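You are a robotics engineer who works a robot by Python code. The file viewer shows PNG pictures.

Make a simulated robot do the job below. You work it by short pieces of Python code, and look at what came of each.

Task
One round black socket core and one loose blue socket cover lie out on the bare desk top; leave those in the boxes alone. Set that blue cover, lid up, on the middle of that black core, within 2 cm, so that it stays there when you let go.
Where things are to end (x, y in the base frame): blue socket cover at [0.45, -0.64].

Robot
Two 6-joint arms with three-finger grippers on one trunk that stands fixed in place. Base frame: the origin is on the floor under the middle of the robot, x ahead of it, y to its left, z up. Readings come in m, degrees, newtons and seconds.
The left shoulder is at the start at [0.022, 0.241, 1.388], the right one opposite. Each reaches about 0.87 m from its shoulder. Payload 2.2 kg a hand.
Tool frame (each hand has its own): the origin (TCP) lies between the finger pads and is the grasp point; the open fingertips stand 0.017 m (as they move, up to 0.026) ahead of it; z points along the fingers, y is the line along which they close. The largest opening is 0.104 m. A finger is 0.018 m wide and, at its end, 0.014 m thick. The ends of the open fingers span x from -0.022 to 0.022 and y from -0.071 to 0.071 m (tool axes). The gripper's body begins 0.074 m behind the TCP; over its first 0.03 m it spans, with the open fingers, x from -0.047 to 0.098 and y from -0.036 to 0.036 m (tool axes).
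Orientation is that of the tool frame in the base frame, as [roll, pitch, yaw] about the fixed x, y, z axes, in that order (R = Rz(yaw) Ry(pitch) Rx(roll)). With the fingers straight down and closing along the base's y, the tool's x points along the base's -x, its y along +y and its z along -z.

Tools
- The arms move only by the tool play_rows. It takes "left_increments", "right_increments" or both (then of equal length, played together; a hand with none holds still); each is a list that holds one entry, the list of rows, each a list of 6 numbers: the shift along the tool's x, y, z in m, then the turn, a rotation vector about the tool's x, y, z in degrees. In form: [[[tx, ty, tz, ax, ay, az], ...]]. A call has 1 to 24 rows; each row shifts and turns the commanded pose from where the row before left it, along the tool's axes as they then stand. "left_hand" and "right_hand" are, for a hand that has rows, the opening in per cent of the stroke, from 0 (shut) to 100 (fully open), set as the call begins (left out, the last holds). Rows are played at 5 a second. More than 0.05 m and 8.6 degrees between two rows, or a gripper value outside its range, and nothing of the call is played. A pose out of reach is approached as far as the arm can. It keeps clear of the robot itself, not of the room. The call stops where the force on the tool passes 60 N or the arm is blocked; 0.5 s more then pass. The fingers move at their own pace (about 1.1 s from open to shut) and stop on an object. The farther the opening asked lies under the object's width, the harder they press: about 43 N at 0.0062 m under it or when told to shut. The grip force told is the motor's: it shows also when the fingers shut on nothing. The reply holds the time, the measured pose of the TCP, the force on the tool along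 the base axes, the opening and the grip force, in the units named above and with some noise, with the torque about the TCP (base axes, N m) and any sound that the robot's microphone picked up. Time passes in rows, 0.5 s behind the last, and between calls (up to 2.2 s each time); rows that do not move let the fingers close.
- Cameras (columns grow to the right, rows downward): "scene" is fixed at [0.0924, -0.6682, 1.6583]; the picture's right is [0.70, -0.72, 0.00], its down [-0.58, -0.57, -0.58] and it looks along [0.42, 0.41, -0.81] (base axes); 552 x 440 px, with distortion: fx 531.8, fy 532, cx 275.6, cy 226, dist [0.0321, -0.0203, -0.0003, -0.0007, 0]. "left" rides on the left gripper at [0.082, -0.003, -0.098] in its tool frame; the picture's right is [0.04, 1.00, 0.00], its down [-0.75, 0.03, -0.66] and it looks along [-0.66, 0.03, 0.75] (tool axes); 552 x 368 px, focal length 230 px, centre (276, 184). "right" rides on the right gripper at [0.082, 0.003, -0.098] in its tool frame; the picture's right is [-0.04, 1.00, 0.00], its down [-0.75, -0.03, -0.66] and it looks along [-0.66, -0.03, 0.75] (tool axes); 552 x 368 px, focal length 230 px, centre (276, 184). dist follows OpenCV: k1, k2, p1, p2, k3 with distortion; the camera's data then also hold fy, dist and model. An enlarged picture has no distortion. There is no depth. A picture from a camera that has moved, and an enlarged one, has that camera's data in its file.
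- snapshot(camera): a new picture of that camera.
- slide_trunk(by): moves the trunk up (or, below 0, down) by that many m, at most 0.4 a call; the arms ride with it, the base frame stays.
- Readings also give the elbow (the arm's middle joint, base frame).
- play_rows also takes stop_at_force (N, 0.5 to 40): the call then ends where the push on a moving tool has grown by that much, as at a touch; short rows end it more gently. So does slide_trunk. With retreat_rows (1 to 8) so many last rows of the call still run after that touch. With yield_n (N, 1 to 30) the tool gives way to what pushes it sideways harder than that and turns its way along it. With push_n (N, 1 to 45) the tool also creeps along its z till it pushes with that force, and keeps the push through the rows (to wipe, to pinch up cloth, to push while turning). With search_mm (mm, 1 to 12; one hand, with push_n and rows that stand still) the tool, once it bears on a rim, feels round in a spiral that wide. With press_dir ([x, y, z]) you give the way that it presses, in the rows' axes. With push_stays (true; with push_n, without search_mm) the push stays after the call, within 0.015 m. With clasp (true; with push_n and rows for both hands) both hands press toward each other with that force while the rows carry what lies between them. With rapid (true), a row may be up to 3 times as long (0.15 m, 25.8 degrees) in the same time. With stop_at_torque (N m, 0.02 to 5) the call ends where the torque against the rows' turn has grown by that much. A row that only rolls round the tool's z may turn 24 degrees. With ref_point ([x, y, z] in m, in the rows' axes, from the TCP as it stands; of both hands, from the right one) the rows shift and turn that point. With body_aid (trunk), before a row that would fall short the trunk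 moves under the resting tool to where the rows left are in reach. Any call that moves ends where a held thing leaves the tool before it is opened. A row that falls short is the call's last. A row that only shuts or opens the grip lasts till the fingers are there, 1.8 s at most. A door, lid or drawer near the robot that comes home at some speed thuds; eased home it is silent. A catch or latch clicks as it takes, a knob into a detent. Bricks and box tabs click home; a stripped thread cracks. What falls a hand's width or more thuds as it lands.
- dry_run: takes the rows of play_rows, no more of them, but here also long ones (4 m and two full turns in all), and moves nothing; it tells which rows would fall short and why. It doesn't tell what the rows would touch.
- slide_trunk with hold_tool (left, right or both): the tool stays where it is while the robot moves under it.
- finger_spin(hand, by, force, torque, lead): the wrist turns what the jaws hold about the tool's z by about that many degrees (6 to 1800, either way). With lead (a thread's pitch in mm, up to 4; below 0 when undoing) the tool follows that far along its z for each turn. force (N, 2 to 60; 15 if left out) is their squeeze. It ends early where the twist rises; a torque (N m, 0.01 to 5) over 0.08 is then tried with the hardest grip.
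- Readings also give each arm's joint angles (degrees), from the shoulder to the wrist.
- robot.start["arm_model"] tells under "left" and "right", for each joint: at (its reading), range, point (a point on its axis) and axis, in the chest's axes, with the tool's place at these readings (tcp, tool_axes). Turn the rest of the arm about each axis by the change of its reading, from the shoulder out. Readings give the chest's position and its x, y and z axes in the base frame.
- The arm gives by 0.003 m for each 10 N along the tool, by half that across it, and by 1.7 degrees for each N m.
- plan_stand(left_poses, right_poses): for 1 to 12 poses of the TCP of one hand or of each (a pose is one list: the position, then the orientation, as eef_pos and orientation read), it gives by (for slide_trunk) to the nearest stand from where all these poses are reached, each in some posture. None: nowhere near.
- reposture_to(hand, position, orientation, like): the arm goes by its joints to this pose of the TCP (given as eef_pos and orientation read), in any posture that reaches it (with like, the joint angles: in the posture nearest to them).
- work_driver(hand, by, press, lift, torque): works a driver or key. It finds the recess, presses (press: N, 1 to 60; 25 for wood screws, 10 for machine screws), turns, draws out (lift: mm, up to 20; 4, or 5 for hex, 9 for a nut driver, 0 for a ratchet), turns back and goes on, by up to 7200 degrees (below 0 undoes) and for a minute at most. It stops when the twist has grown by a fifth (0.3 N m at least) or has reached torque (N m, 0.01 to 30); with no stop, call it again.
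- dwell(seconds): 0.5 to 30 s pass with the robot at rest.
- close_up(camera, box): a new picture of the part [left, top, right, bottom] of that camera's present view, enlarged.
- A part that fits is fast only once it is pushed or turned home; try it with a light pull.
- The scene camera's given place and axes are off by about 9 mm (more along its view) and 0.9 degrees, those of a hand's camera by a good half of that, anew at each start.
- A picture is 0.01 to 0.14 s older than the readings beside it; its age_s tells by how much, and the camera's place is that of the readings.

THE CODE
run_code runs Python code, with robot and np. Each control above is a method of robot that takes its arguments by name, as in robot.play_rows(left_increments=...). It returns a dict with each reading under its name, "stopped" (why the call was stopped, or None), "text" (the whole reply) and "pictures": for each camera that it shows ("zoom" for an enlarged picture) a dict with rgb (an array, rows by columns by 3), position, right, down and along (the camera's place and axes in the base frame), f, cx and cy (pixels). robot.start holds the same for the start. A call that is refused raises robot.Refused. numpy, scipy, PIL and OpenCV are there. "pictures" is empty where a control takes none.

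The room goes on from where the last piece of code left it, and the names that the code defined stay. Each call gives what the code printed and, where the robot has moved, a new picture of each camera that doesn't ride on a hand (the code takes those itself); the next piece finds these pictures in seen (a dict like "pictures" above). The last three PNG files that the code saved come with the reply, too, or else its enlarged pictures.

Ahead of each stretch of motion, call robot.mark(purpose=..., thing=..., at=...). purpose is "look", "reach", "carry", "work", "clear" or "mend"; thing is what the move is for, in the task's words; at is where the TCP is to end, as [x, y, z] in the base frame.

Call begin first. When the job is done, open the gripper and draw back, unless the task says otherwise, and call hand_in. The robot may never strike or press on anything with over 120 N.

Request:
begin()

```text
The code runs in /workdir/runs/start0.
clock: 0.0
left_eef_pos: [0.5014, 0.2407, 0.9811]
left_orientation: [-180.0, 0.0, -179.9]
left_force: [-0.1, 0.0, -0.1]
left_moment: [0.02, 0.04, -0.02]
left_width: 0.104
left_finger_force: 0.1
left_joint angles: [26.2, 0.0, 0.0, 88.1, 0.0, -114.0, 0.0]
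left_elbow: [0.2004, 0.2441, 1.0925]
right_eef_pos: [0.2745, -0.3619, 1.053]
right_orientation: [180.0, 0.1, 180.0]
right_force: [-0.2, 0.5, -0.1]
right_moment: [0.02, 0.01, -0.02]
right_width: 0.104
right_finger_force: 0.0
right_joint angles: [-12.4, 62.0, 0.0, 135.9, 61.0, -100.1, 40.1]
right_elbow: [0.016, -0.5423, 1.223]
trunk travel left (down, up): [-0.58, 0.162]
chest position: [0.0009, -0.0003, 1.3885]
chest axes: [[1.0, -0.0002, -0.0065], [0.0002, 1.0, 0.0001], [0.0065, -0.0001, 1.0]]
at 0 s; pictures: scene
```

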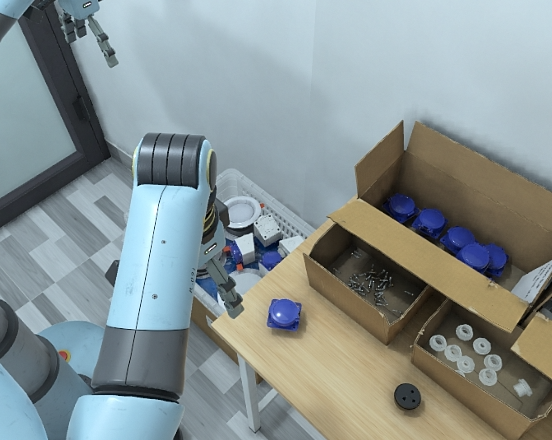

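```python
import json
from PIL import Image
print({k:v for k,v in robot.start.items() if k not in('pictures','text')})
def save(p,n,s=1):
    im=Image.fromarray(np.asarray(p['rgb']).astype('uint8'))
    if s!=1: im=im.resize((int(im.width*s),int(im.height*s)),Image.LANCZOS)
    im.save(n)
def info(p): return {k:v for k,v in p.items() if k!='rgb'}
print(info(robot.start['pictures']['scene']))
z1=robot.close_up(camera='scene',box=[245,280,325,350])['pictures']['zoom']; save(z1,'z1.png'); print(info(z1))
z2=robot.close_up(camera='scene',box=[367,362,447,432])['pictures']['zoom']; save(z2,'z2.png'); print(info(z2))
r0=robot.snapshot(camera='right')['pictures']['right']; save(r0,'r0.png',2); print(info(r0))
```

```text
{'stopped': None, 'clock': 0.0, 'left_eef_pos': [0.5014, 0.2407, 0.9811], 'left_orientation': [-180.0, 0.0, -179.9], 'left_force': [-0.1, 0.0, -0.1], 'left_moment': [0.02, 0.04, -0.02], 'left_width': 0.104, 'left_finger_force': 0.1, 'left_joint angles': [26.2, 0.0, 0.0, 88.1, 0.0, -114.0, 0.0], 'left_elbow': [0.2004, 0.2441, 1.0925], 'right_eef_pos': [0.2745, -0.3619, 1.053], 'right_orientation': [180.0, 0.1, 180.0], 'right_force': [-0.2, 0.5, -0.1], 'right_moment': [0.02, 0.01, -0.02], 'right_width': 0.104, 'right_finger_force': 0.0, 'right_joint angles': [-12.4, 62.0, 0.0, 135.9, 61.0, -100.1, 40.1], 'right_elbow': [0.016, -0.5423, 1.223], 'trunk travel left (down, up)': [-0.58, 0.162], 'chest position': [0.0009, -0.0003, 1.3885], 'chest axes': [[1.0, -0.0002, -0.0065], [0.0002, 1.0, 0.0001], [0.0065, -0.0001, 1.0]], 'arm_model': {'left': {'at': [26.22, 0.0, 0.0, 88.11, -0.01, -113.97, -0.01], 'range': [[-66.0, 170.0], [-23.0, 147.0], [0.0, 0.0], [2.0, 144.0], [-164.0, 164.0], [-115.0, 115.0], [-172.0, 172.0]], 'point': [[0.0196, 0.1704, 0.0002], [0.0196, 0.2413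, 0.0002], [0.0651, 0.2413, -0.0921], [0.1986, 0.2413, -0.2942], [0.3035, 0.2413, -0.2801], [0.4997, 0.2413, -0.1913], [0.5001, 0.2413, -0.2463]], 'axis': [[0.0, -1.0, 0.0001], [0.897, 0.0, 0.442], [0.0, 0.0, 0.0], [0.0, -1.0, 0.0002], [-0.9111, 0.0, -0.4123], [0.0, -1.0, 0.0], [-0.0066, 0.0, 1.0]], 'slides': [False, False, False, False, False, False, False], 'tcp': [0.5011, 0.2413, -0.4035], 'tool_axes': [[-1.0, 0.0001, -0.0066], [0.0001, 1.0, 0.0], [0.0066, 0.0, -1.0]]}, 'right': {'at': [-12.4, 62.0, 0.0, 135.87, 61.0, -100.09, 40.07], 'range': [[-66.0, 170.0], [-23.0, 147.0], [0.0, 0.0], [2.0, 144.0], [-164.0, 164.0], [-115.0, 115.0], [-172.0, 172.0]], 'point': [[0.0196, -0.1701, 0.0003], [0.0196, -0.241, 0.0003], [0.0092, -0.3319, -0.0469], [0.0147, -0.5441, -0.1636], [0.1102, -0.4985, -0.1598], [0.2723, -0.362, -0.1211], [0.2726, -0.362, -0.1761]], 'axis': [[0.0, -1.0, 0.0001], [-0.9767, 0.0, 0.2145], [0.0, 0.0, 0.0], [0.1894, -0.4694, 0.8624], [0.7524, 0.6337, 0.1797], [0.6436, -0.7654, 0.0043], [0.0063, -0.0003, -1.0]], 'slides': [False, False, False, False, False, False, False], 'tcp': [0.2736, -0.3621, -0.3332], 'tool_axes': [[-1.0, 0.0001, -0.0063], [0.0001, 1.0, -0.0003], [0.0063, -0.0003, -1.0]]}}}
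{'position': array([ 0.0924, -0.6682,  1.6583]), 'right': array([ 0.6971, -0.717 ,  0.    ]), 'down': array([-0.5836, -0.5674, -0.581 ]), 'along': array([ 0.4166,  0.405 , -0.8139]), 'f': 531.8, 'cx': 275.6, 'cy': 226.0, 'fy': 532.0, 'dist': array([ 0.0321, -0.0203, -0.0003, -0.0007,  0.    ]), 'model': 'radial', 'age_s': 0.028}
{'position': array([ 0.0924, -0.6682,  1.6583]), 'right': array([ 0.6971, -0.717 ,  0.    ]), 'down': array([-0.5836, -0.5674, -0.581 ]), 'along': array([ 0.4166,  0.405 , -0.8139]), 'f': 3372.5, 'cx': 216.1, 'cy': -342.1, 'age_s': 0.028}
{'position': array([ 0.0924, -0.6682,  1.6583]), 'right': array([ 0.6971, -0.717 ,  0.    ]), 'down': array([-0.5836, -0.5674, -0.581 ]), 'along': array([ 0.4166,  0.405 , -0.8139]), 'f': 3384.4, 'cx': -557.2, 'cy': -861.9, 'age_s': 0.028}
{'position': array([ 0.1921, -0.3596,  1.1505]), 'right': array([3.920e-02, 9.992e-01, 2.000e-04]), 'down': array([ 0.7542, -0.0298,  0.656 ]), 'along': array([ 0.6555, -0.0256, -0.7548]), 'f': 230.3, 'cx': 276.0, 'cy': 184.0, 'age_s': 0.048}
at 0 s; pictures: z1.png, z2.png, r0.png
```

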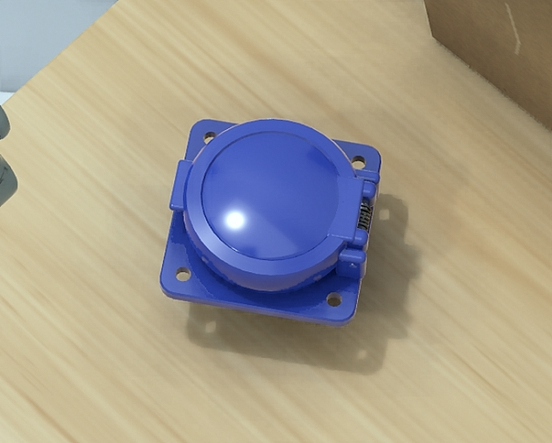

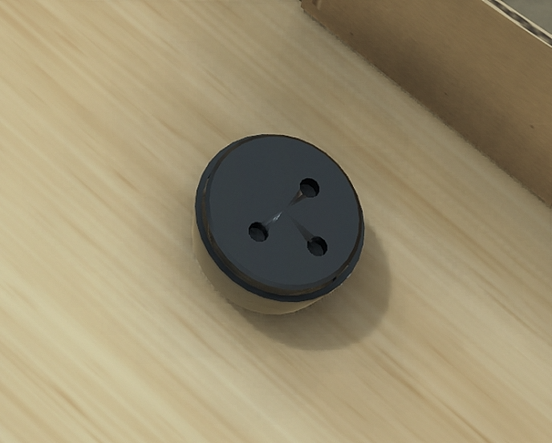

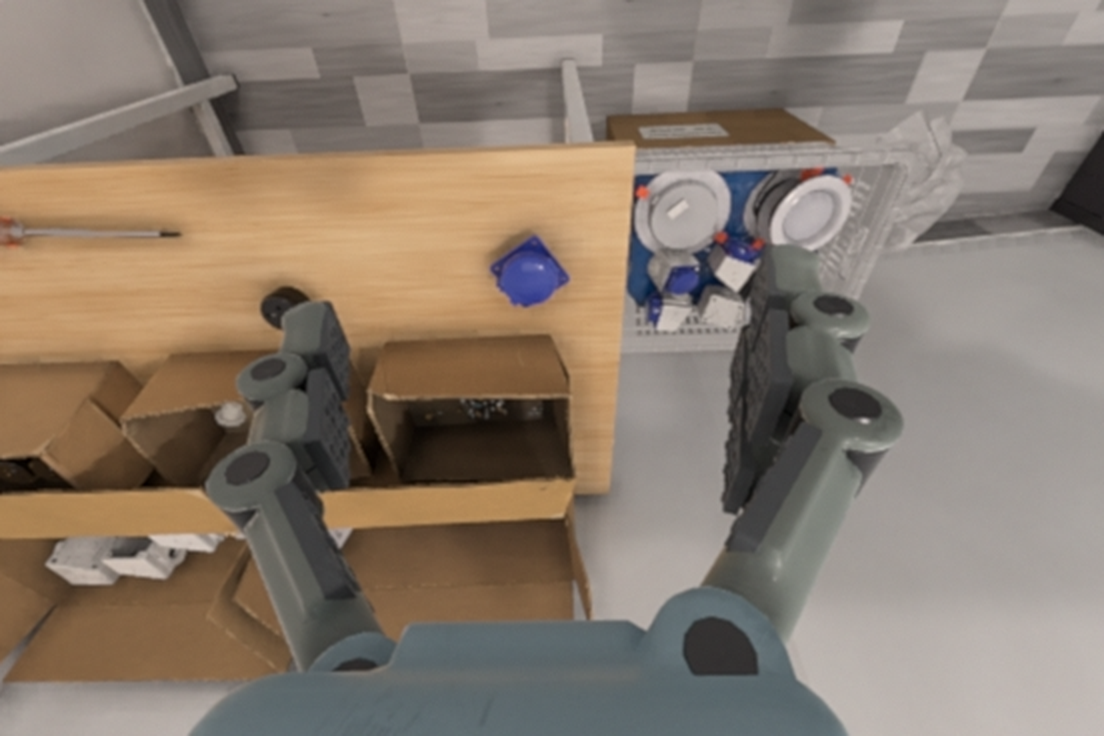

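```python
z3=robot.close_up(camera='right',box=[230,108,300,164])['pictures']['zoom']; save(z3,'z3.png',2); print(info(z3),z3['rgb'].shape)
z4=robot.close_up(camera='right',box=[110,125,180,181])['pictures']['zoom']; save(z4,'z4.png',2); print(info(z4))
save(z1,'z1.png',2); print(z1['rgb'].shape)
```

```text
{'position': array([ 0.1921, -0.3596,  1.1505]), 'right': array([3.920e-02, 9.992e-01, 2.000e-04]), 'down': array([ 0.7542, -0.0298,  0.656 ]), 'along': array([ 0.6555, -0.0256, -0.7548]), 'f': 1513.4, 'cx': 348.3, 'cy': 499.4, 'age_s': 0.048} (368, 552, 3)
{'position': array([ 0.1921, -0.3596,  1.1505]), 'right': array([3.920e-02, 9.992e-01, 2.000e-04]), 'down': array([ 0.7542, -0.0298,  0.656 ]), 'along': array([ 0.6555, -0.0256, -0.7548]), 'f': 1513.4, 'cx': 1136.9, 'cy': 387.7, 'age_s': 0.048}
(443, 552, 3)
at 0 s; pictures: z3.png, z4.png, z1.png
```

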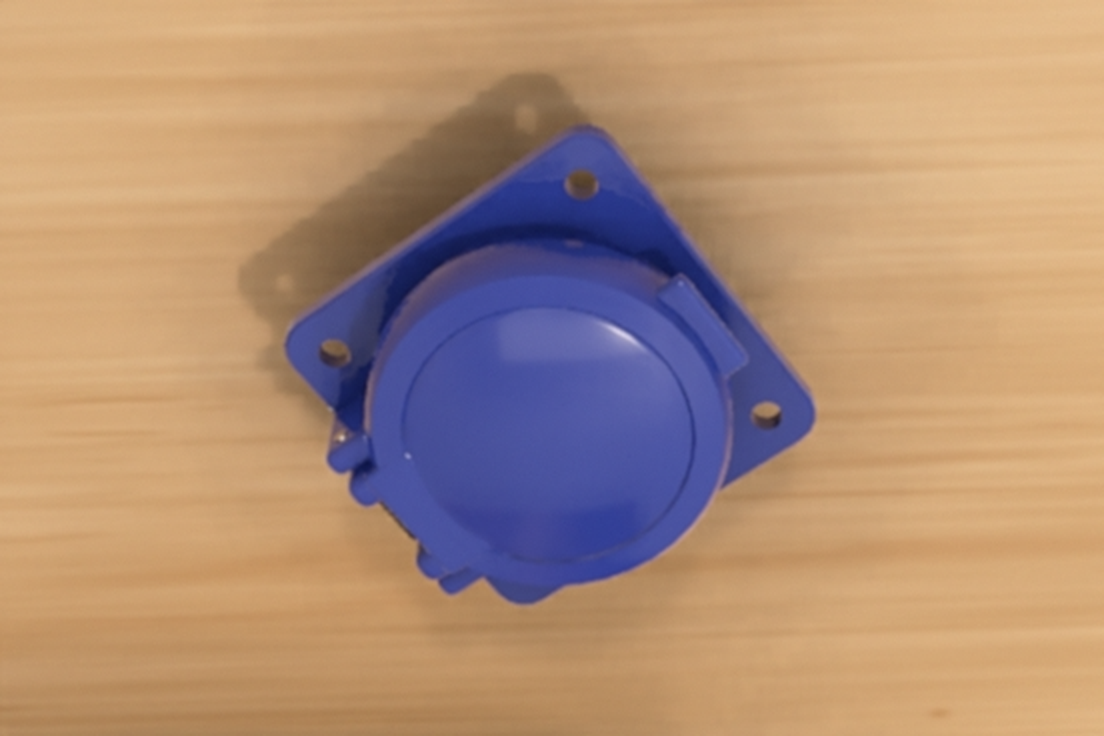

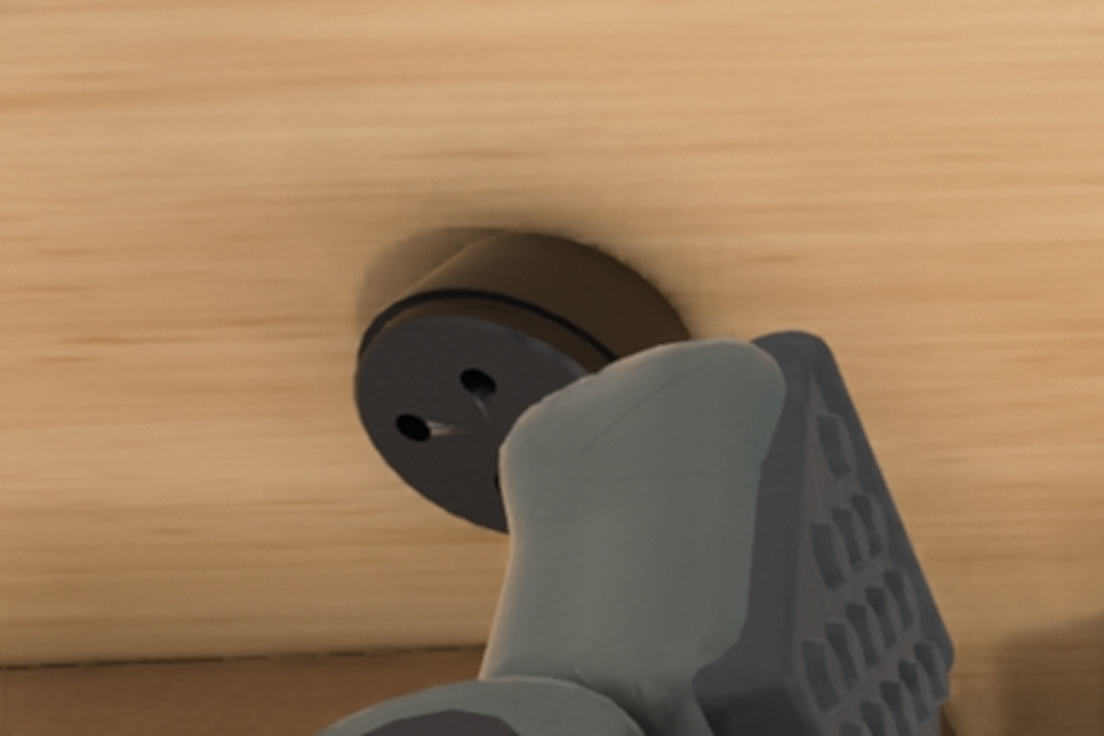

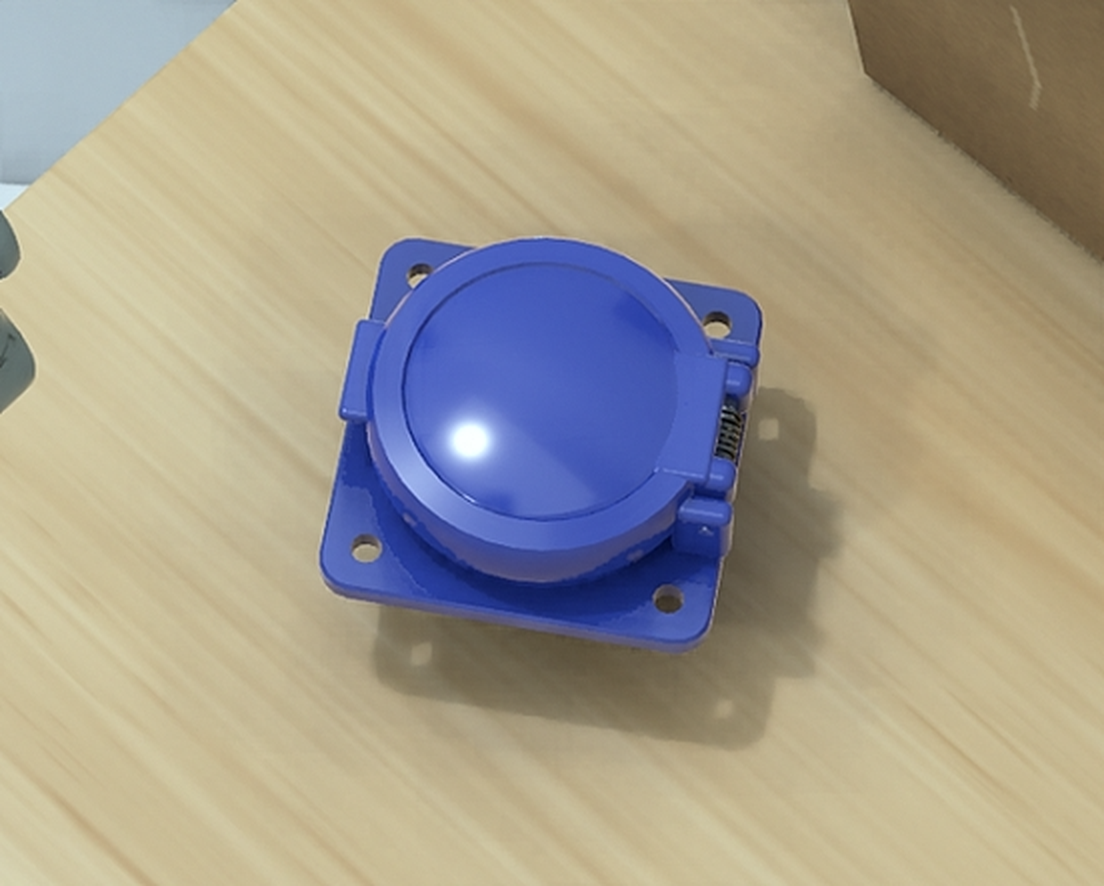

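```python
def ray(p,u,v):
    d=np.array(p['along'])+np.array(p['right'])*(u-p['cx'])/p['f']+np.array(p['down'])*(v-p['cy'])/p.get('fy',p['f'])
    return np.array(p['position']),d/np.linalg.norm(d)
def tri(*rs):
    A=np.zeros((3,3));b=np.zeros(3)
    for o,d in rs:
        M=np.eye(3)-np.outer(d,d);A+=M;b+=M@o
    x=np.linalg.solve(A,b)
    return x.round(4),[round(float(np.linalg.norm(np.cross(x-o,d))),4) for o,d in rs]
def onz(p,u,v,z):
    o,d=ray(p,u,v);return o+d*(z-o[2])/d[2]
def proj(p,X):
    d=np.array(X)-p['position'];z=d@p['along']
    return np.stack([p['cx']+p['f']*(d@p['right'])/z,p['cy']+p.get('fy',p['f'])*(d@p['down'])/z],-1)
for n,a,b in [('A',(419,276),(766,414)),('C',(668,599),(334,352)),('D',(366,548),(581,184)),('tab1',(341,415),(680,277)),('tab2',(360,322),(747,360)),('lid',(543,390),(548,433))]:
    print(n,tri(ray(z1,a[0]/2,a[1]/2),ray(z3,b[0]/2,b[1]/2)))
for n,a,b in [('h1',(258,232),(478,382)),('h2',(317,246),(413,428))]:
    print(n,tri(ray(z2,a[0],a[1]),ray(z4,b[0]/2,b[1]/2)))
sc=robot.start['pictures']['scene']
print('desk corner',tri(ray(sc,211,323),ray(r0,634/2,145/2)))
z5=robot.close_up(camera='scene',box=[190,290,270,360])['pictures']['zoom']; save(z5,'z5.png',2)
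z6=robot.close_up(camera='right',box=[280,50,350,106])['pictures']['zoom']; save(z6,'z6.png',2)
save(sc,'sc.png',2)
```

```text
A (array([ 0.4094, -0.3555,  0.7867]), [0.0063, 0.0063])
C (array([ 0.3978, -0.4144,  0.7861]), [0.006, 0.006])
D (array([ 0.3732, -0.3795,  0.7888]), [0.0057, 0.0057])
tab1 (array([ 0.3818, -0.3666,  0.7989]), [0.006, 0.006])
tab2 (array([ 0.3946, -0.3581,  0.7975]), [0.0059, 0.0059])
lid (array([ 0.4038, -0.3848,  0.7995]), [0.0063, 0.0063])
h1 (array([ 0.4316, -0.6273,  0.7845]), [0.006, 0.006])
h2 (array([ 0.4392, -0.6403,  0.7843]), [0.006, 0.006])
desk corner (array([ 0.299 , -0.3024,  0.7889]), [0.0064, 0.0064])
at 0 s; pictures: z5.png, z6.png, sc.png
```

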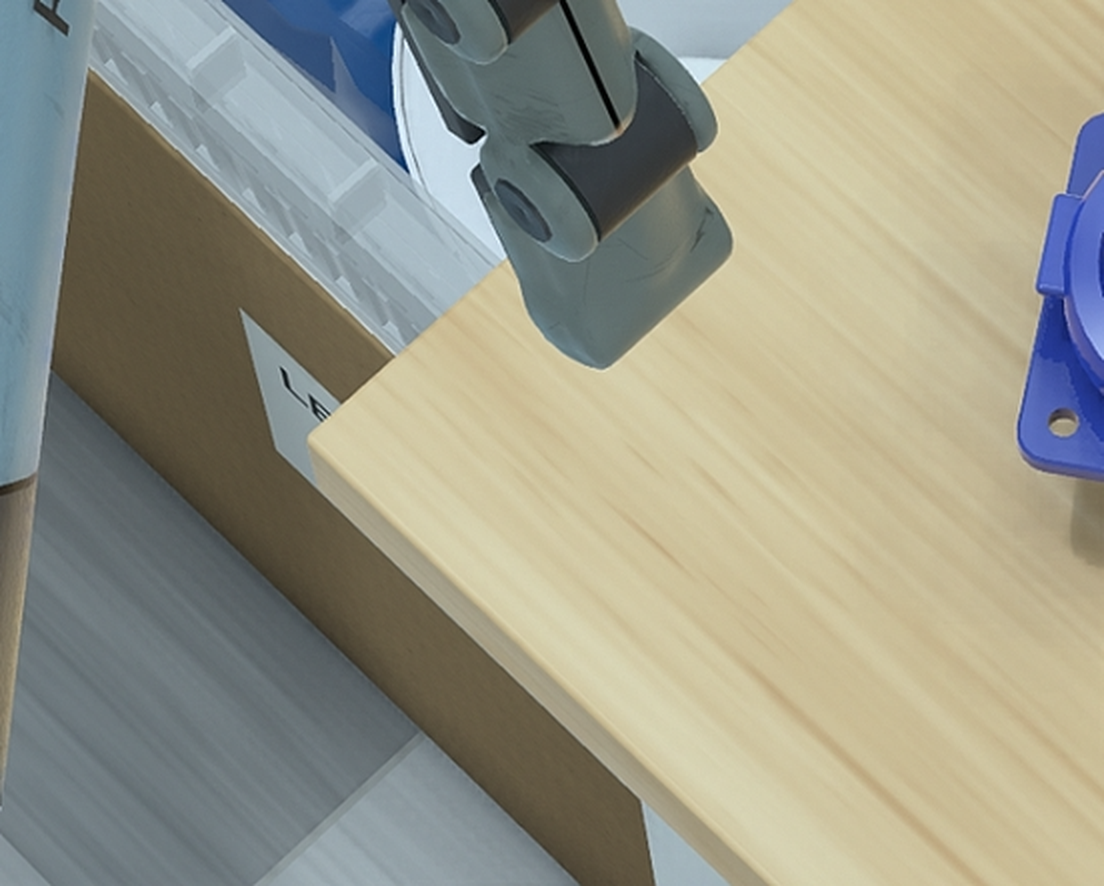

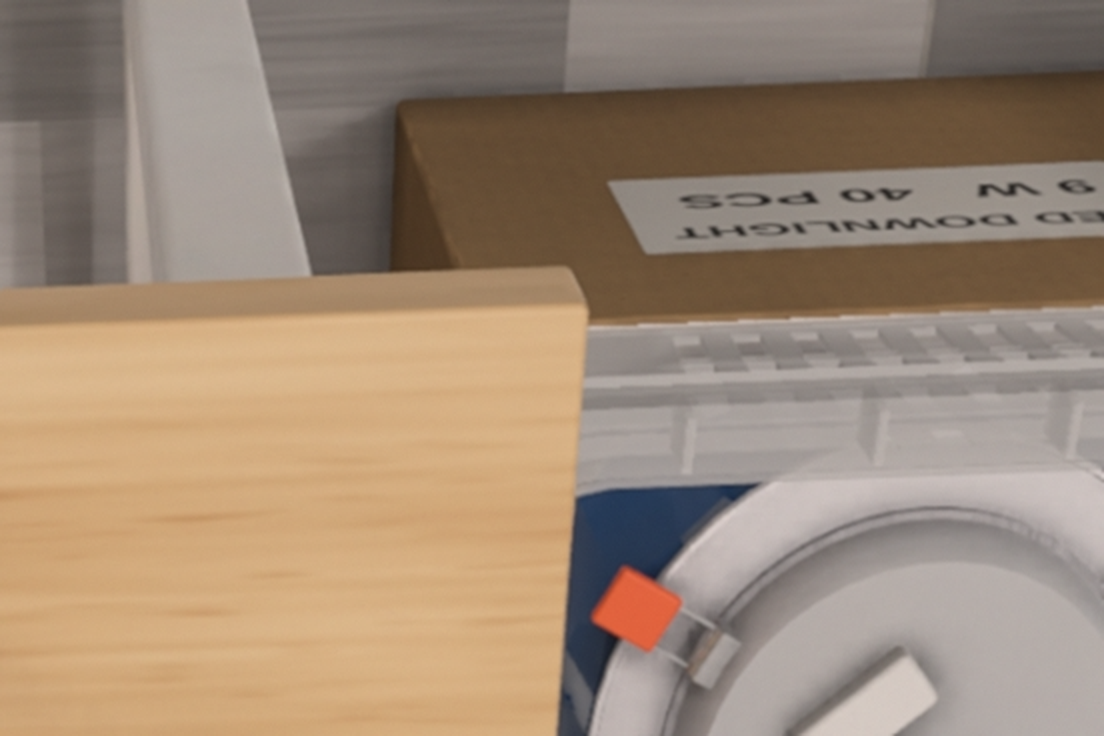

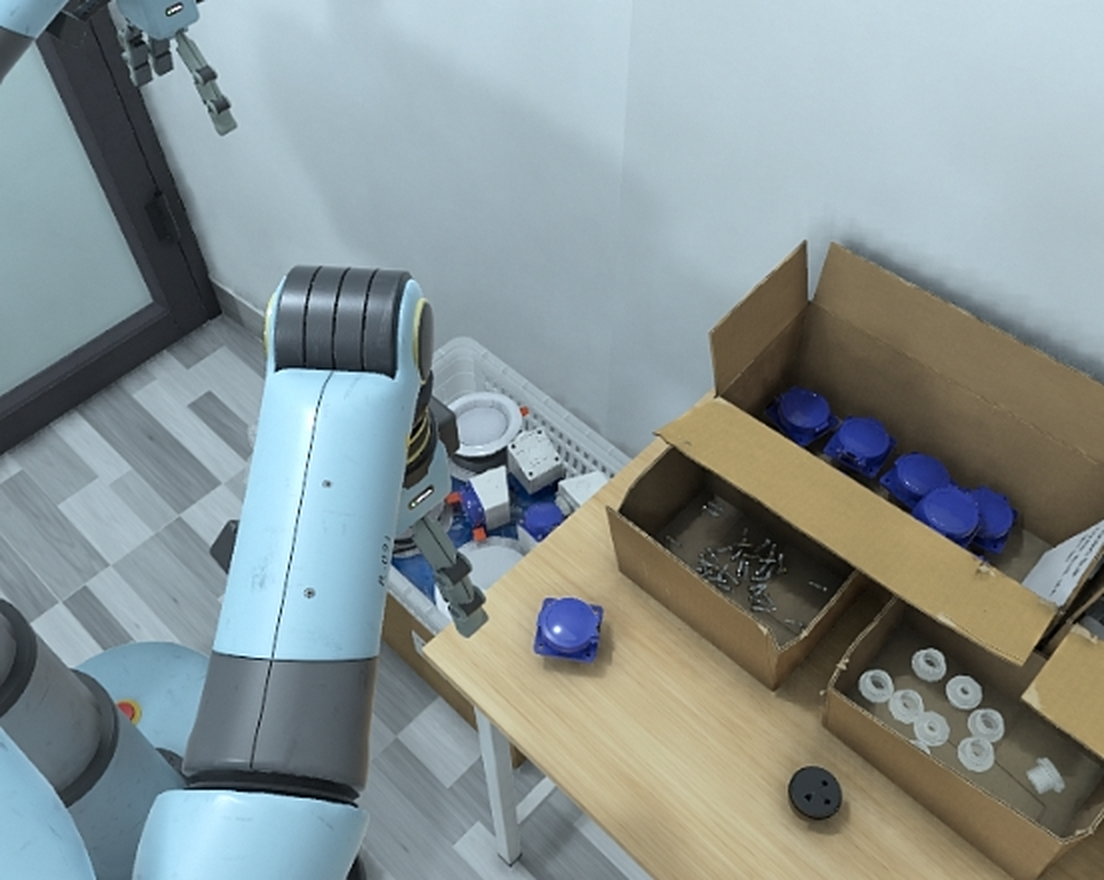

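```python
from scipy.spatial.transform import Rotation as Rot
print('corner',tri(ray(z5,309/2,438/2),ray(z6,586/2,305/2)))
for n,a,b in [('box1 bl',(619,570),(551,336)),('box1 br',(776,690),(386,343)),('box1 tl',(607,507),(569,394)),('box1 tr',(779,652),(370,394)),('box2 bl',(824,724),(300,350))]:
    print(n,tri(ray(sc,a[0]/2,a[1]/2),ray(r0,b[0]/2,b[1]/2)))
for z in (0.74,0.75,0.76,0.77,0.78,0.79):
    print(z,'core scene',onz(z2,284,213,z).round(4),'hand h2',onz(z4,413/2,428/2,z).round(4),'cover',((onz(z3,383,207,z)+onz(z3,167,176,z))/2).round(4),((onz(z1,419/2,138,z)+onz(z1,334,299.5,z))/2).round(4))
def Rof(o): return Rot.from_euler('xyz',o,degrees=True)
def rows_for(p0,R0,poses):
    rows=[];p=np.array(p0,float);R=R0
    for q,Q in poses:
        rows.append(list(R.inv().apply(np.array(q)-p))+list((R.inv()*Q).as_rotvec(degrees=True)))
        p=np.array(q,float);R=Q
    return [[float(x) for x in r] for r in rows]
def ease(n):
    t=np.arange(1,n+1)/n;return 0.5-0.5*np.cos(np.pi*t)
def bez(P,t):
    P=[np.array(p,float) for p in P]
    while len(P)>1: P=[(1-t)*a+t*b for a,b in zip(P,P[1:])]
    return P[0]
def path(P,R0,R1,n):
    rv=(R0.inv()*R1).as_rotvec()
    return [(bez(P,t),R0*Rot.from_rotvec(rv*t)) for t in ease(n)]
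p0=np.array(robot.start['right_eef_pos']);R0=Rof(robot.start['right_orientation'])
Rg=Rof([180,0,125])
pre=[0.403,-0.385,0.885]
rows=rows_for(p0,R0,path([p0,[0.39,-0.383,0.99],pre],R0,Rg,12))
print(np.round(rows,3))
print(robot.dry_run(right_increments=[rows])['text'])
print(robot.plan_stand(right_poses=[pre+[180,0,125],[0.405,-0.385,0.78,180,0,125],[0.45,-0.64,0.80,180,0,125],[0.45,-0.64,0.86,180,0,125]])['text'])
```

```text
corner (array([ 0.301 , -0.3001,  0.7794]), [0.0048, 0.0048])
box1 bl (array([ 0.4928, -0.3691,  0.7594]), [0.0058, 0.0058])
box1 br (array([ 0.5   , -0.5503,  0.7554]), [0.0069, 0.0069])
box1 tl (array([ 0.4914, -0.3509,  0.851 ]), [0.007, 0.007])
box1 tr (array([ 0.4932, -0.5419,  0.839 ]), [0.0041, 0.0041])
box2 bl (array([ 0.4699, -0.6064,  0.8129]), [0.0139, 0.0139])
0.74 core scene [ 0.4644 -0.6254  0.74  ] hand h2 [ 0.4615 -0.6743  0.74  ] cover [ 0.4233 -0.3907  0.74  ] [ 0.4264 -0.3664  0.74  ]
0.75 core scene [ 0.4604 -0.6258  0.75  ] hand h2 [ 0.4549 -0.6666  0.75  ] cover [ 0.4177 -0.39    0.75  ] [ 0.4227 -0.3696  0.75  ]
0.76 core scene [ 0.4563 -0.6263  0.76  ] hand h2 [ 0.4484 -0.659   0.76  ] cover [ 0.412  -0.3892  0.76  ] [ 0.4191 -0.3729  0.76  ]
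0.77 core scene [ 0.4523 -0.6268  0.77  ] hand h2 [ 0.4418 -0.6513  0.77  ] cover [ 0.4064 -0.3885  0.77  ] [ 0.4155 -0.3762  0.77  ]
0.78 core scene [ 0.4482 -0.6272  0.78  ] hand h2 [ 0.4352 -0.6436  0.78  ] cover [ 0.4008 -0.3877  0.78  ] [ 0.4118 -0.3795  0.78  ]
0.79 core scene [ 0.4442 -0.6277  0.79  ] hand h2 [ 0.4287 -0.636   0.79  ] cover [ 0.3951 -0.387   0.79  ] [ 0.4082 -0.3828  0.79  ]
[[-4.000e-03 -1.000e-03  2.000e-03  1.000e-03  2.000e-03  9.370e-01]
 [-1.100e-02 -2.000e-03  6.000e-03  2.000e-03  5.000e-03  2.747e+00]
 [-1.700e-02 -2.000e-03  1.100e-02  4.000e-03  7.000e-03  4.370e+00]
 [-2.000e-02 -1.000e-03  1.500e-02  5.000e-03  1.000e-02  5.695e+00]
 [-2.000e-02  1.000e-03  1.800e-02  6.000e-03  1.100e-02  6.632e+00]
 [-1.800e-02  3.000e-03  2.100e-02  6.000e-03  1.200e-02  7.118e+00]
 [-1.400e-02  5.000e-03  2.200e-02  6.000e-03  1.200e-02  7.118e+00]
 [-1.000e-02  5.000e-03  2.200e-02  6.000e-03  1.100e-02  6.632e+00]
 [-6.000e-03  4.000e-03  2.000e-02  5.000e-03  1.000e-02  5.695e+00]
 [-3.000e-03  2.000e-03  1.600e-02  4.000e-03  7.000e-03  4.370e+00]
 [-1.000e-03  1.000e-03  1.000e-02  2.000e-03  5.000e-03  2.747e+00]
 [-0.000e+00  0.000e+00  4.000e-03  1.000e-03  2.000e-03  9.370e-01]]
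every row is in reach
by: -0.4
at 0 s; pictures: scene
```

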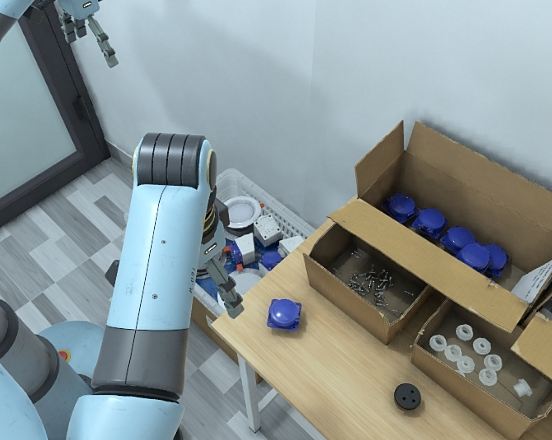

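```python
for yaw in (125,-55,35,-145,100,150,180):
    for P in ([0.405,-0.385,0.775],[0.45,-0.64,0.80],[0.45,-0.64,0.86]):
        r=robot.plan_stand(right_poses=[P+[180,0,yaw]])
        print(yaw,P,r['text'])
poses=[(pre,Rg),([0.405,-0.385,0.775],Rg),([0.405,-0.385,0.85],Rg),([0.45,-0.64,0.85],Rg),([0.45,-0.64,0.80],Rg)]
print(robot.dry_run(right_increments=[rows_for(p0,R0,poses)])['text'])
l0=robot.snapshot(camera='left')['pictures']['left']; save(l0,'l0.png',2); print(info(l0))
```

```text
125 [0.405, -0.385, 0.775] by: -0.1
125 [0.45, -0.64, 0.8] by: -0.5
125 [0.45, -0.64, 0.86] by: -0.4
-55 [0.405, -0.385, 0.775] by: -0.1
-55 [0.45, -0.64, 0.8] by: -0.5
-55 [0.45, -0.64, 0.86] by: -0.4
35 [0.405, -0.385, 0.775] by: -0.1
35 [0.45, -0.64, 0.8] by: -0.5
35 [0.45, -0.64, 0.86] by: -0.4
-145 [0.405, -0.385, 0.775] by: -0.1
-145 [0.45, -0.64, 0.8] by: -0.5
-145 [0.45, -0.64, 0.86] by: -0.4
100 [0.405, -0.385, 0.775] by: -0.1
100 [0.45, -0.64, 0.8] by: -0.5
100 [0.45, -0.64, 0.86] by: -0.4
150 [0.405, -0.385, 0.775] by: -0.1
150 [0.45, -0.64, 0.8] by: -0.5
150 [0.45, -0.64, 0.86] by: -0.4
180 [0.405, -0.385, 0.775] by: -0.1
180 [0.45, -0.64, 0.8] by: -0.5
180 [0.45, -0.64, 0.86] by: -0.4
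right hand would fall short: row 4, 5 (row 4: the arm is stretched; short by 0.009 m and 0.0 degrees; the last pose is in reach with the trunk moved by -0.2 m; with body_aid the robot looks for a place from which the rows are in reach)
{'position': array([0.4193, 0.2374, 1.08  ]), 'right': array([-3.910e-02,  9.992e-01, -5.000e-04]), 'down': array([0.7543, 0.0299, 0.6559]), 'along': array([ 0.6554,  0.0253, -0.7549]), 'f': 230.3, 'cx': 276.0, 'cy': 184.0, 'age_s': 0.036}
at 0 s; pictures: scene, l0.png
```

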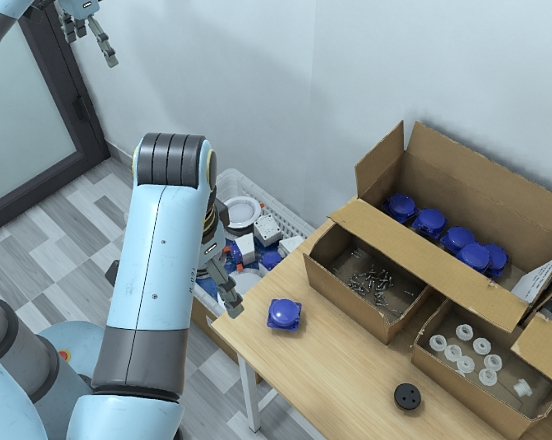

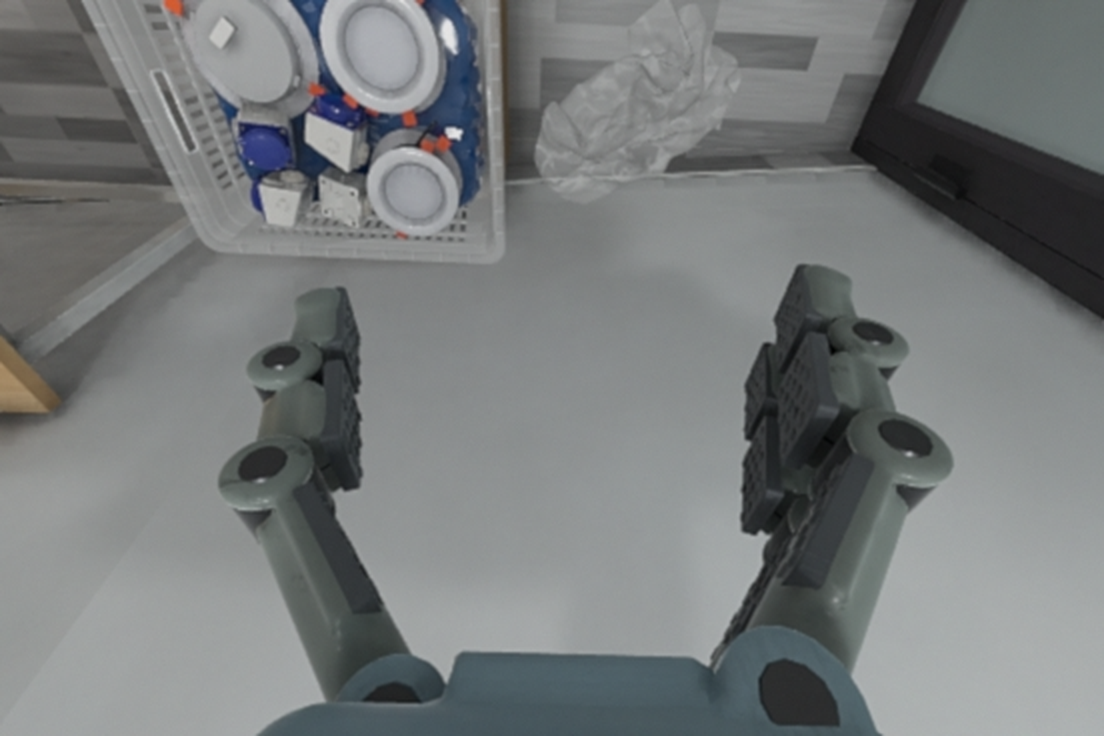

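```python
robot.mark(purpose='reach',thing='blue socket cover',at=[0.2745,-0.362,0.853])
s1=robot.slide_trunk(by=-0.2);print(s1['text'])
r1=robot.snapshot(camera='right');st1=r1;r1=r1['pictures']['right'];save(r1,'r1.png',2);print(info(r1))
def zoomat(cam,p,X,w):
    u,v=proj(p,X);h=w*p['rgb'].shape[0]/p['rgb'].shape[1]
    return robot.close_up(camera=cam,box=[int(max(0,u-w/2)),int(max(0,v-h/2)),int(min(552,u+w/2)),int(min(p['rgb'].shape[0],v+h/2))])['pictures']['zoom']
z7=zoomat('right',r1,[0.403,-0.386,0.785],110);save(z7,'z7.png',2)
print(proj(r1,[0.445,-0.64,0.775]))
try:
    z8=zoomat('right',r1,[0.445,-0.64,0.775],100);save(z8,'z8.png',2)
except Exception as e: print(e)
```

```text
clock: 3.0
left_eef_pos: [0.5008, 0.2412, 0.7802]
left_orientation: [-180.0, 0.0, -179.9]
left_force: [0.1, 0.9, -0.3]
left_moment: [-0.05, -0.04, -0.01]
left_width: 0.104
left_finger_force: 0.0
left_joint angles: [27.4, 0.0, 0.0, 91.8, 0.0, -115.4, 0.0]
left_elbow: [0.2028, 0.2411, 0.884]
right_eef_pos: [0.2734, -0.3613, 0.8531]
right_orientation: [180.0, 0.1, 180.0]
right_force: [0.3, -0.2, -0.1]
right_moment: [-0.02, 0.02, 0.0]
right_width: 0.104
right_finger_force: 0.0
right_joint angles: [-15.6, 73.4, 0.0, 138.5, 64.7, -89.0, 45.9]
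right_elbow: [0.0305, -0.5717, 1.0883]
trunk travel left (down, up): [-0.38, 0.362]
chest position: [0.0163, -0.0003, 1.1883]
chest axes: [[0.9978, 0.0, -0.0656], [0.0, 1.0, 0.0001], [0.0656, -0.0001, 0.9978]]
{'position': array([ 0.1892, -0.3601,  0.95  ]), 'right': array([ 0.0419,  0.9991, -0.0024]), 'down': array([ 0.7535, -0.0301,  0.6567]), 'along': array([ 0.656 , -0.0293, -0.7541]), 'f': 230.3, 'cx': 276.0, 'cy': 184.0, 'age_s': 0.049}
[ 75.21033718 248.49540113]
at 3 s; pictures: scene, r1.png, z7.png, z8.png
```

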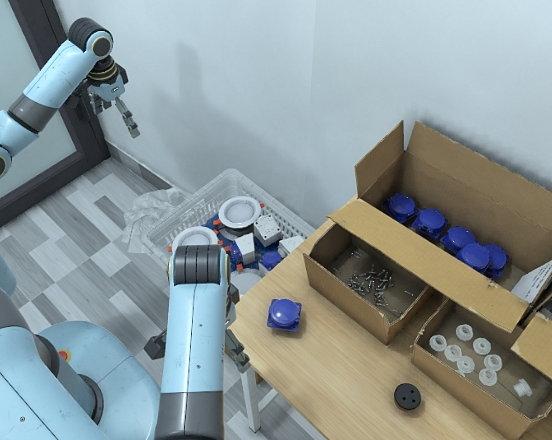

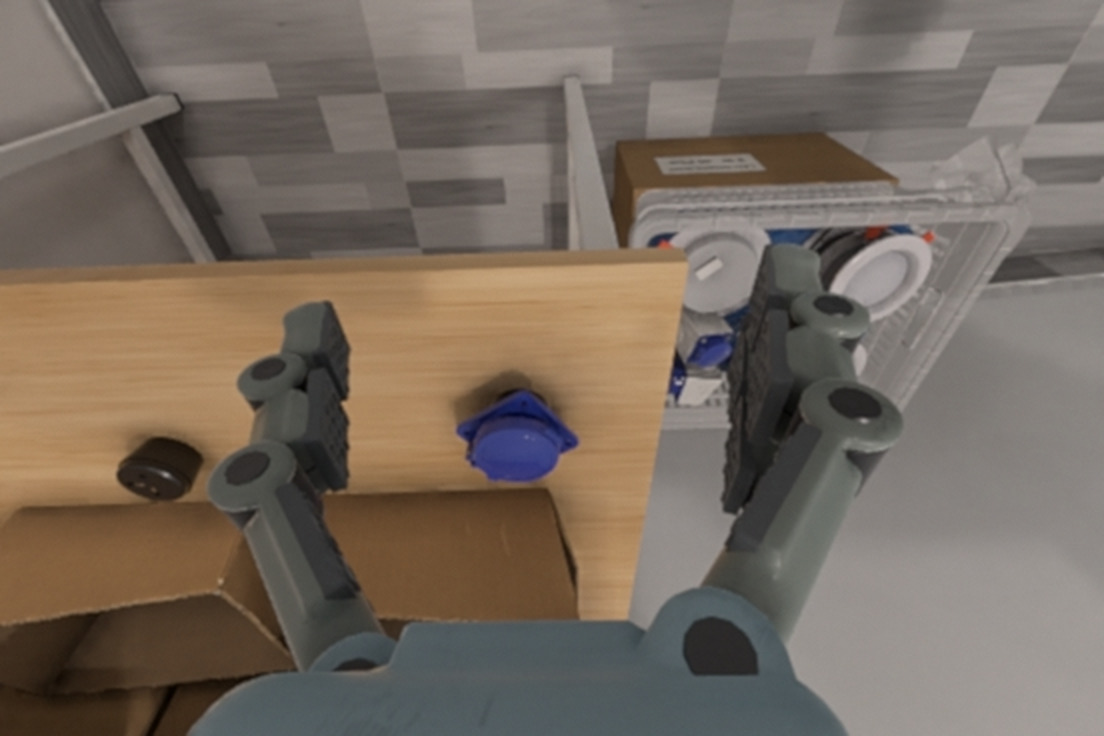

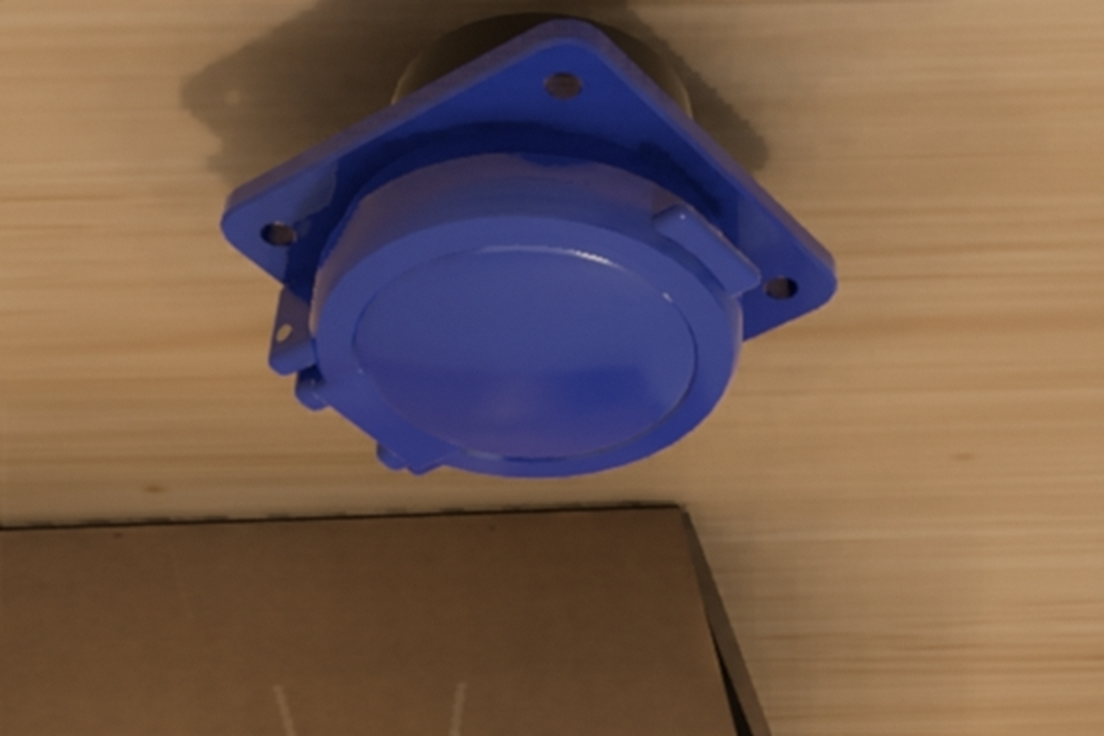

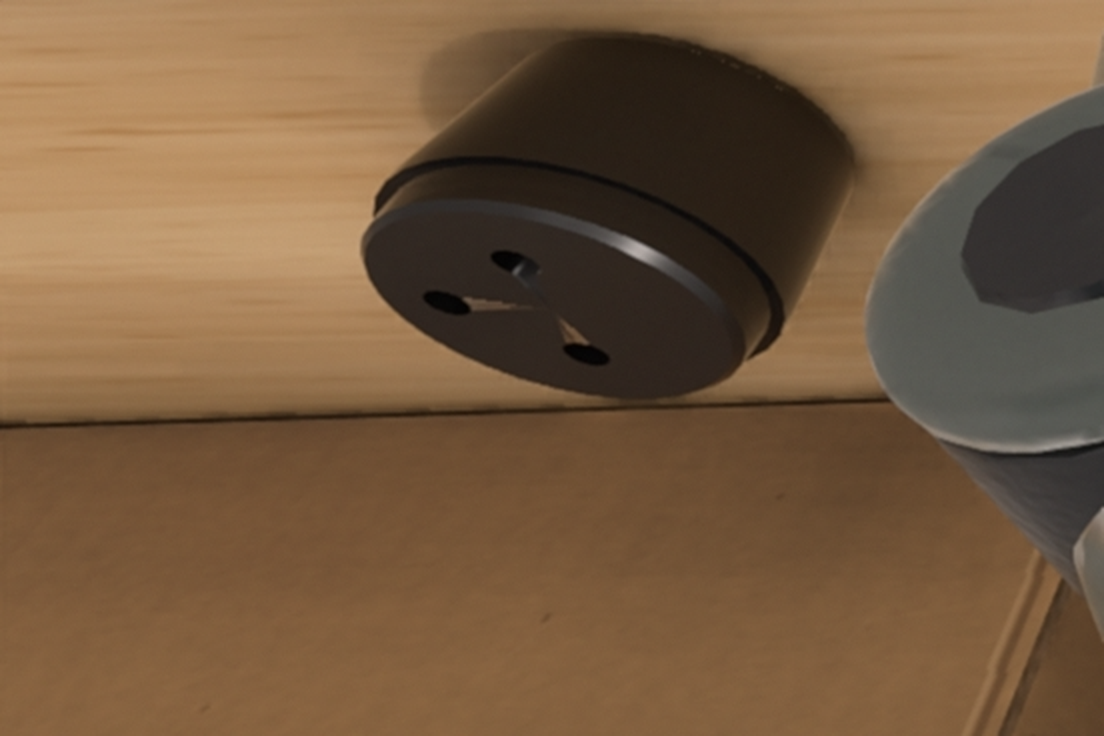

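```python
z9=zoomat('right',r1,[0.400,-0.386,0.770],80);save(z9,'z9.png',2)
z10=robot.close_up(camera='right',box=[305,105,375,155])['pictures']['zoom']; save(z10,'z10.png',2)
obs={
'A':[(z1,419/2,276/2),(z3,383,207),(z7,780/2,287/2)],
'C':[(z1,334,299.5),(z3,167,176),(z7,279/2,234/2)],
'D':[(z1,183,274),(z3,581/2,92),(z7,563/2,85/2)],
'h1':[(z2,258,232),(z4,239,191),(z8,516/2,264/2)],
'h2':[(z2,317,246),(z4,413/2,214),(z8,447/2,303/2)],
'h3':[(z2,309,188),(z8,586/2,354/2)],
'tab2':[(z1,180,161),(z3,747/2,180),(z7,760/2,283/2)],
}
for k,o in obs.items():
    oo=[ray(*x) for x in o if x[0] is not z1 and x[0] is not z2]
    if len(oo)>1: print(k,tri(*oo))
```

```text
A (array([ 0.4177, -0.3592,  0.761 ]), [0.0009, 0.0009])
C (array([ 0.4044, -0.421 ,  0.7618]), [0.0011, 0.0011])
D (array([ 0.3809, -0.3839,  0.7603]), [0.001, 0.001])
h1 (array([ 0.434 , -0.6405,  0.768 ]), [0.0018, 0.0018])
h2 (array([ 0.4418, -0.6542,  0.7678]), [0.0019, 0.0019])
tab2 (array([ 0.4019, -0.3616,  0.7734]), [0.0009, 0.0009])
at 3 s; pictures: z9.png, z10.png
```

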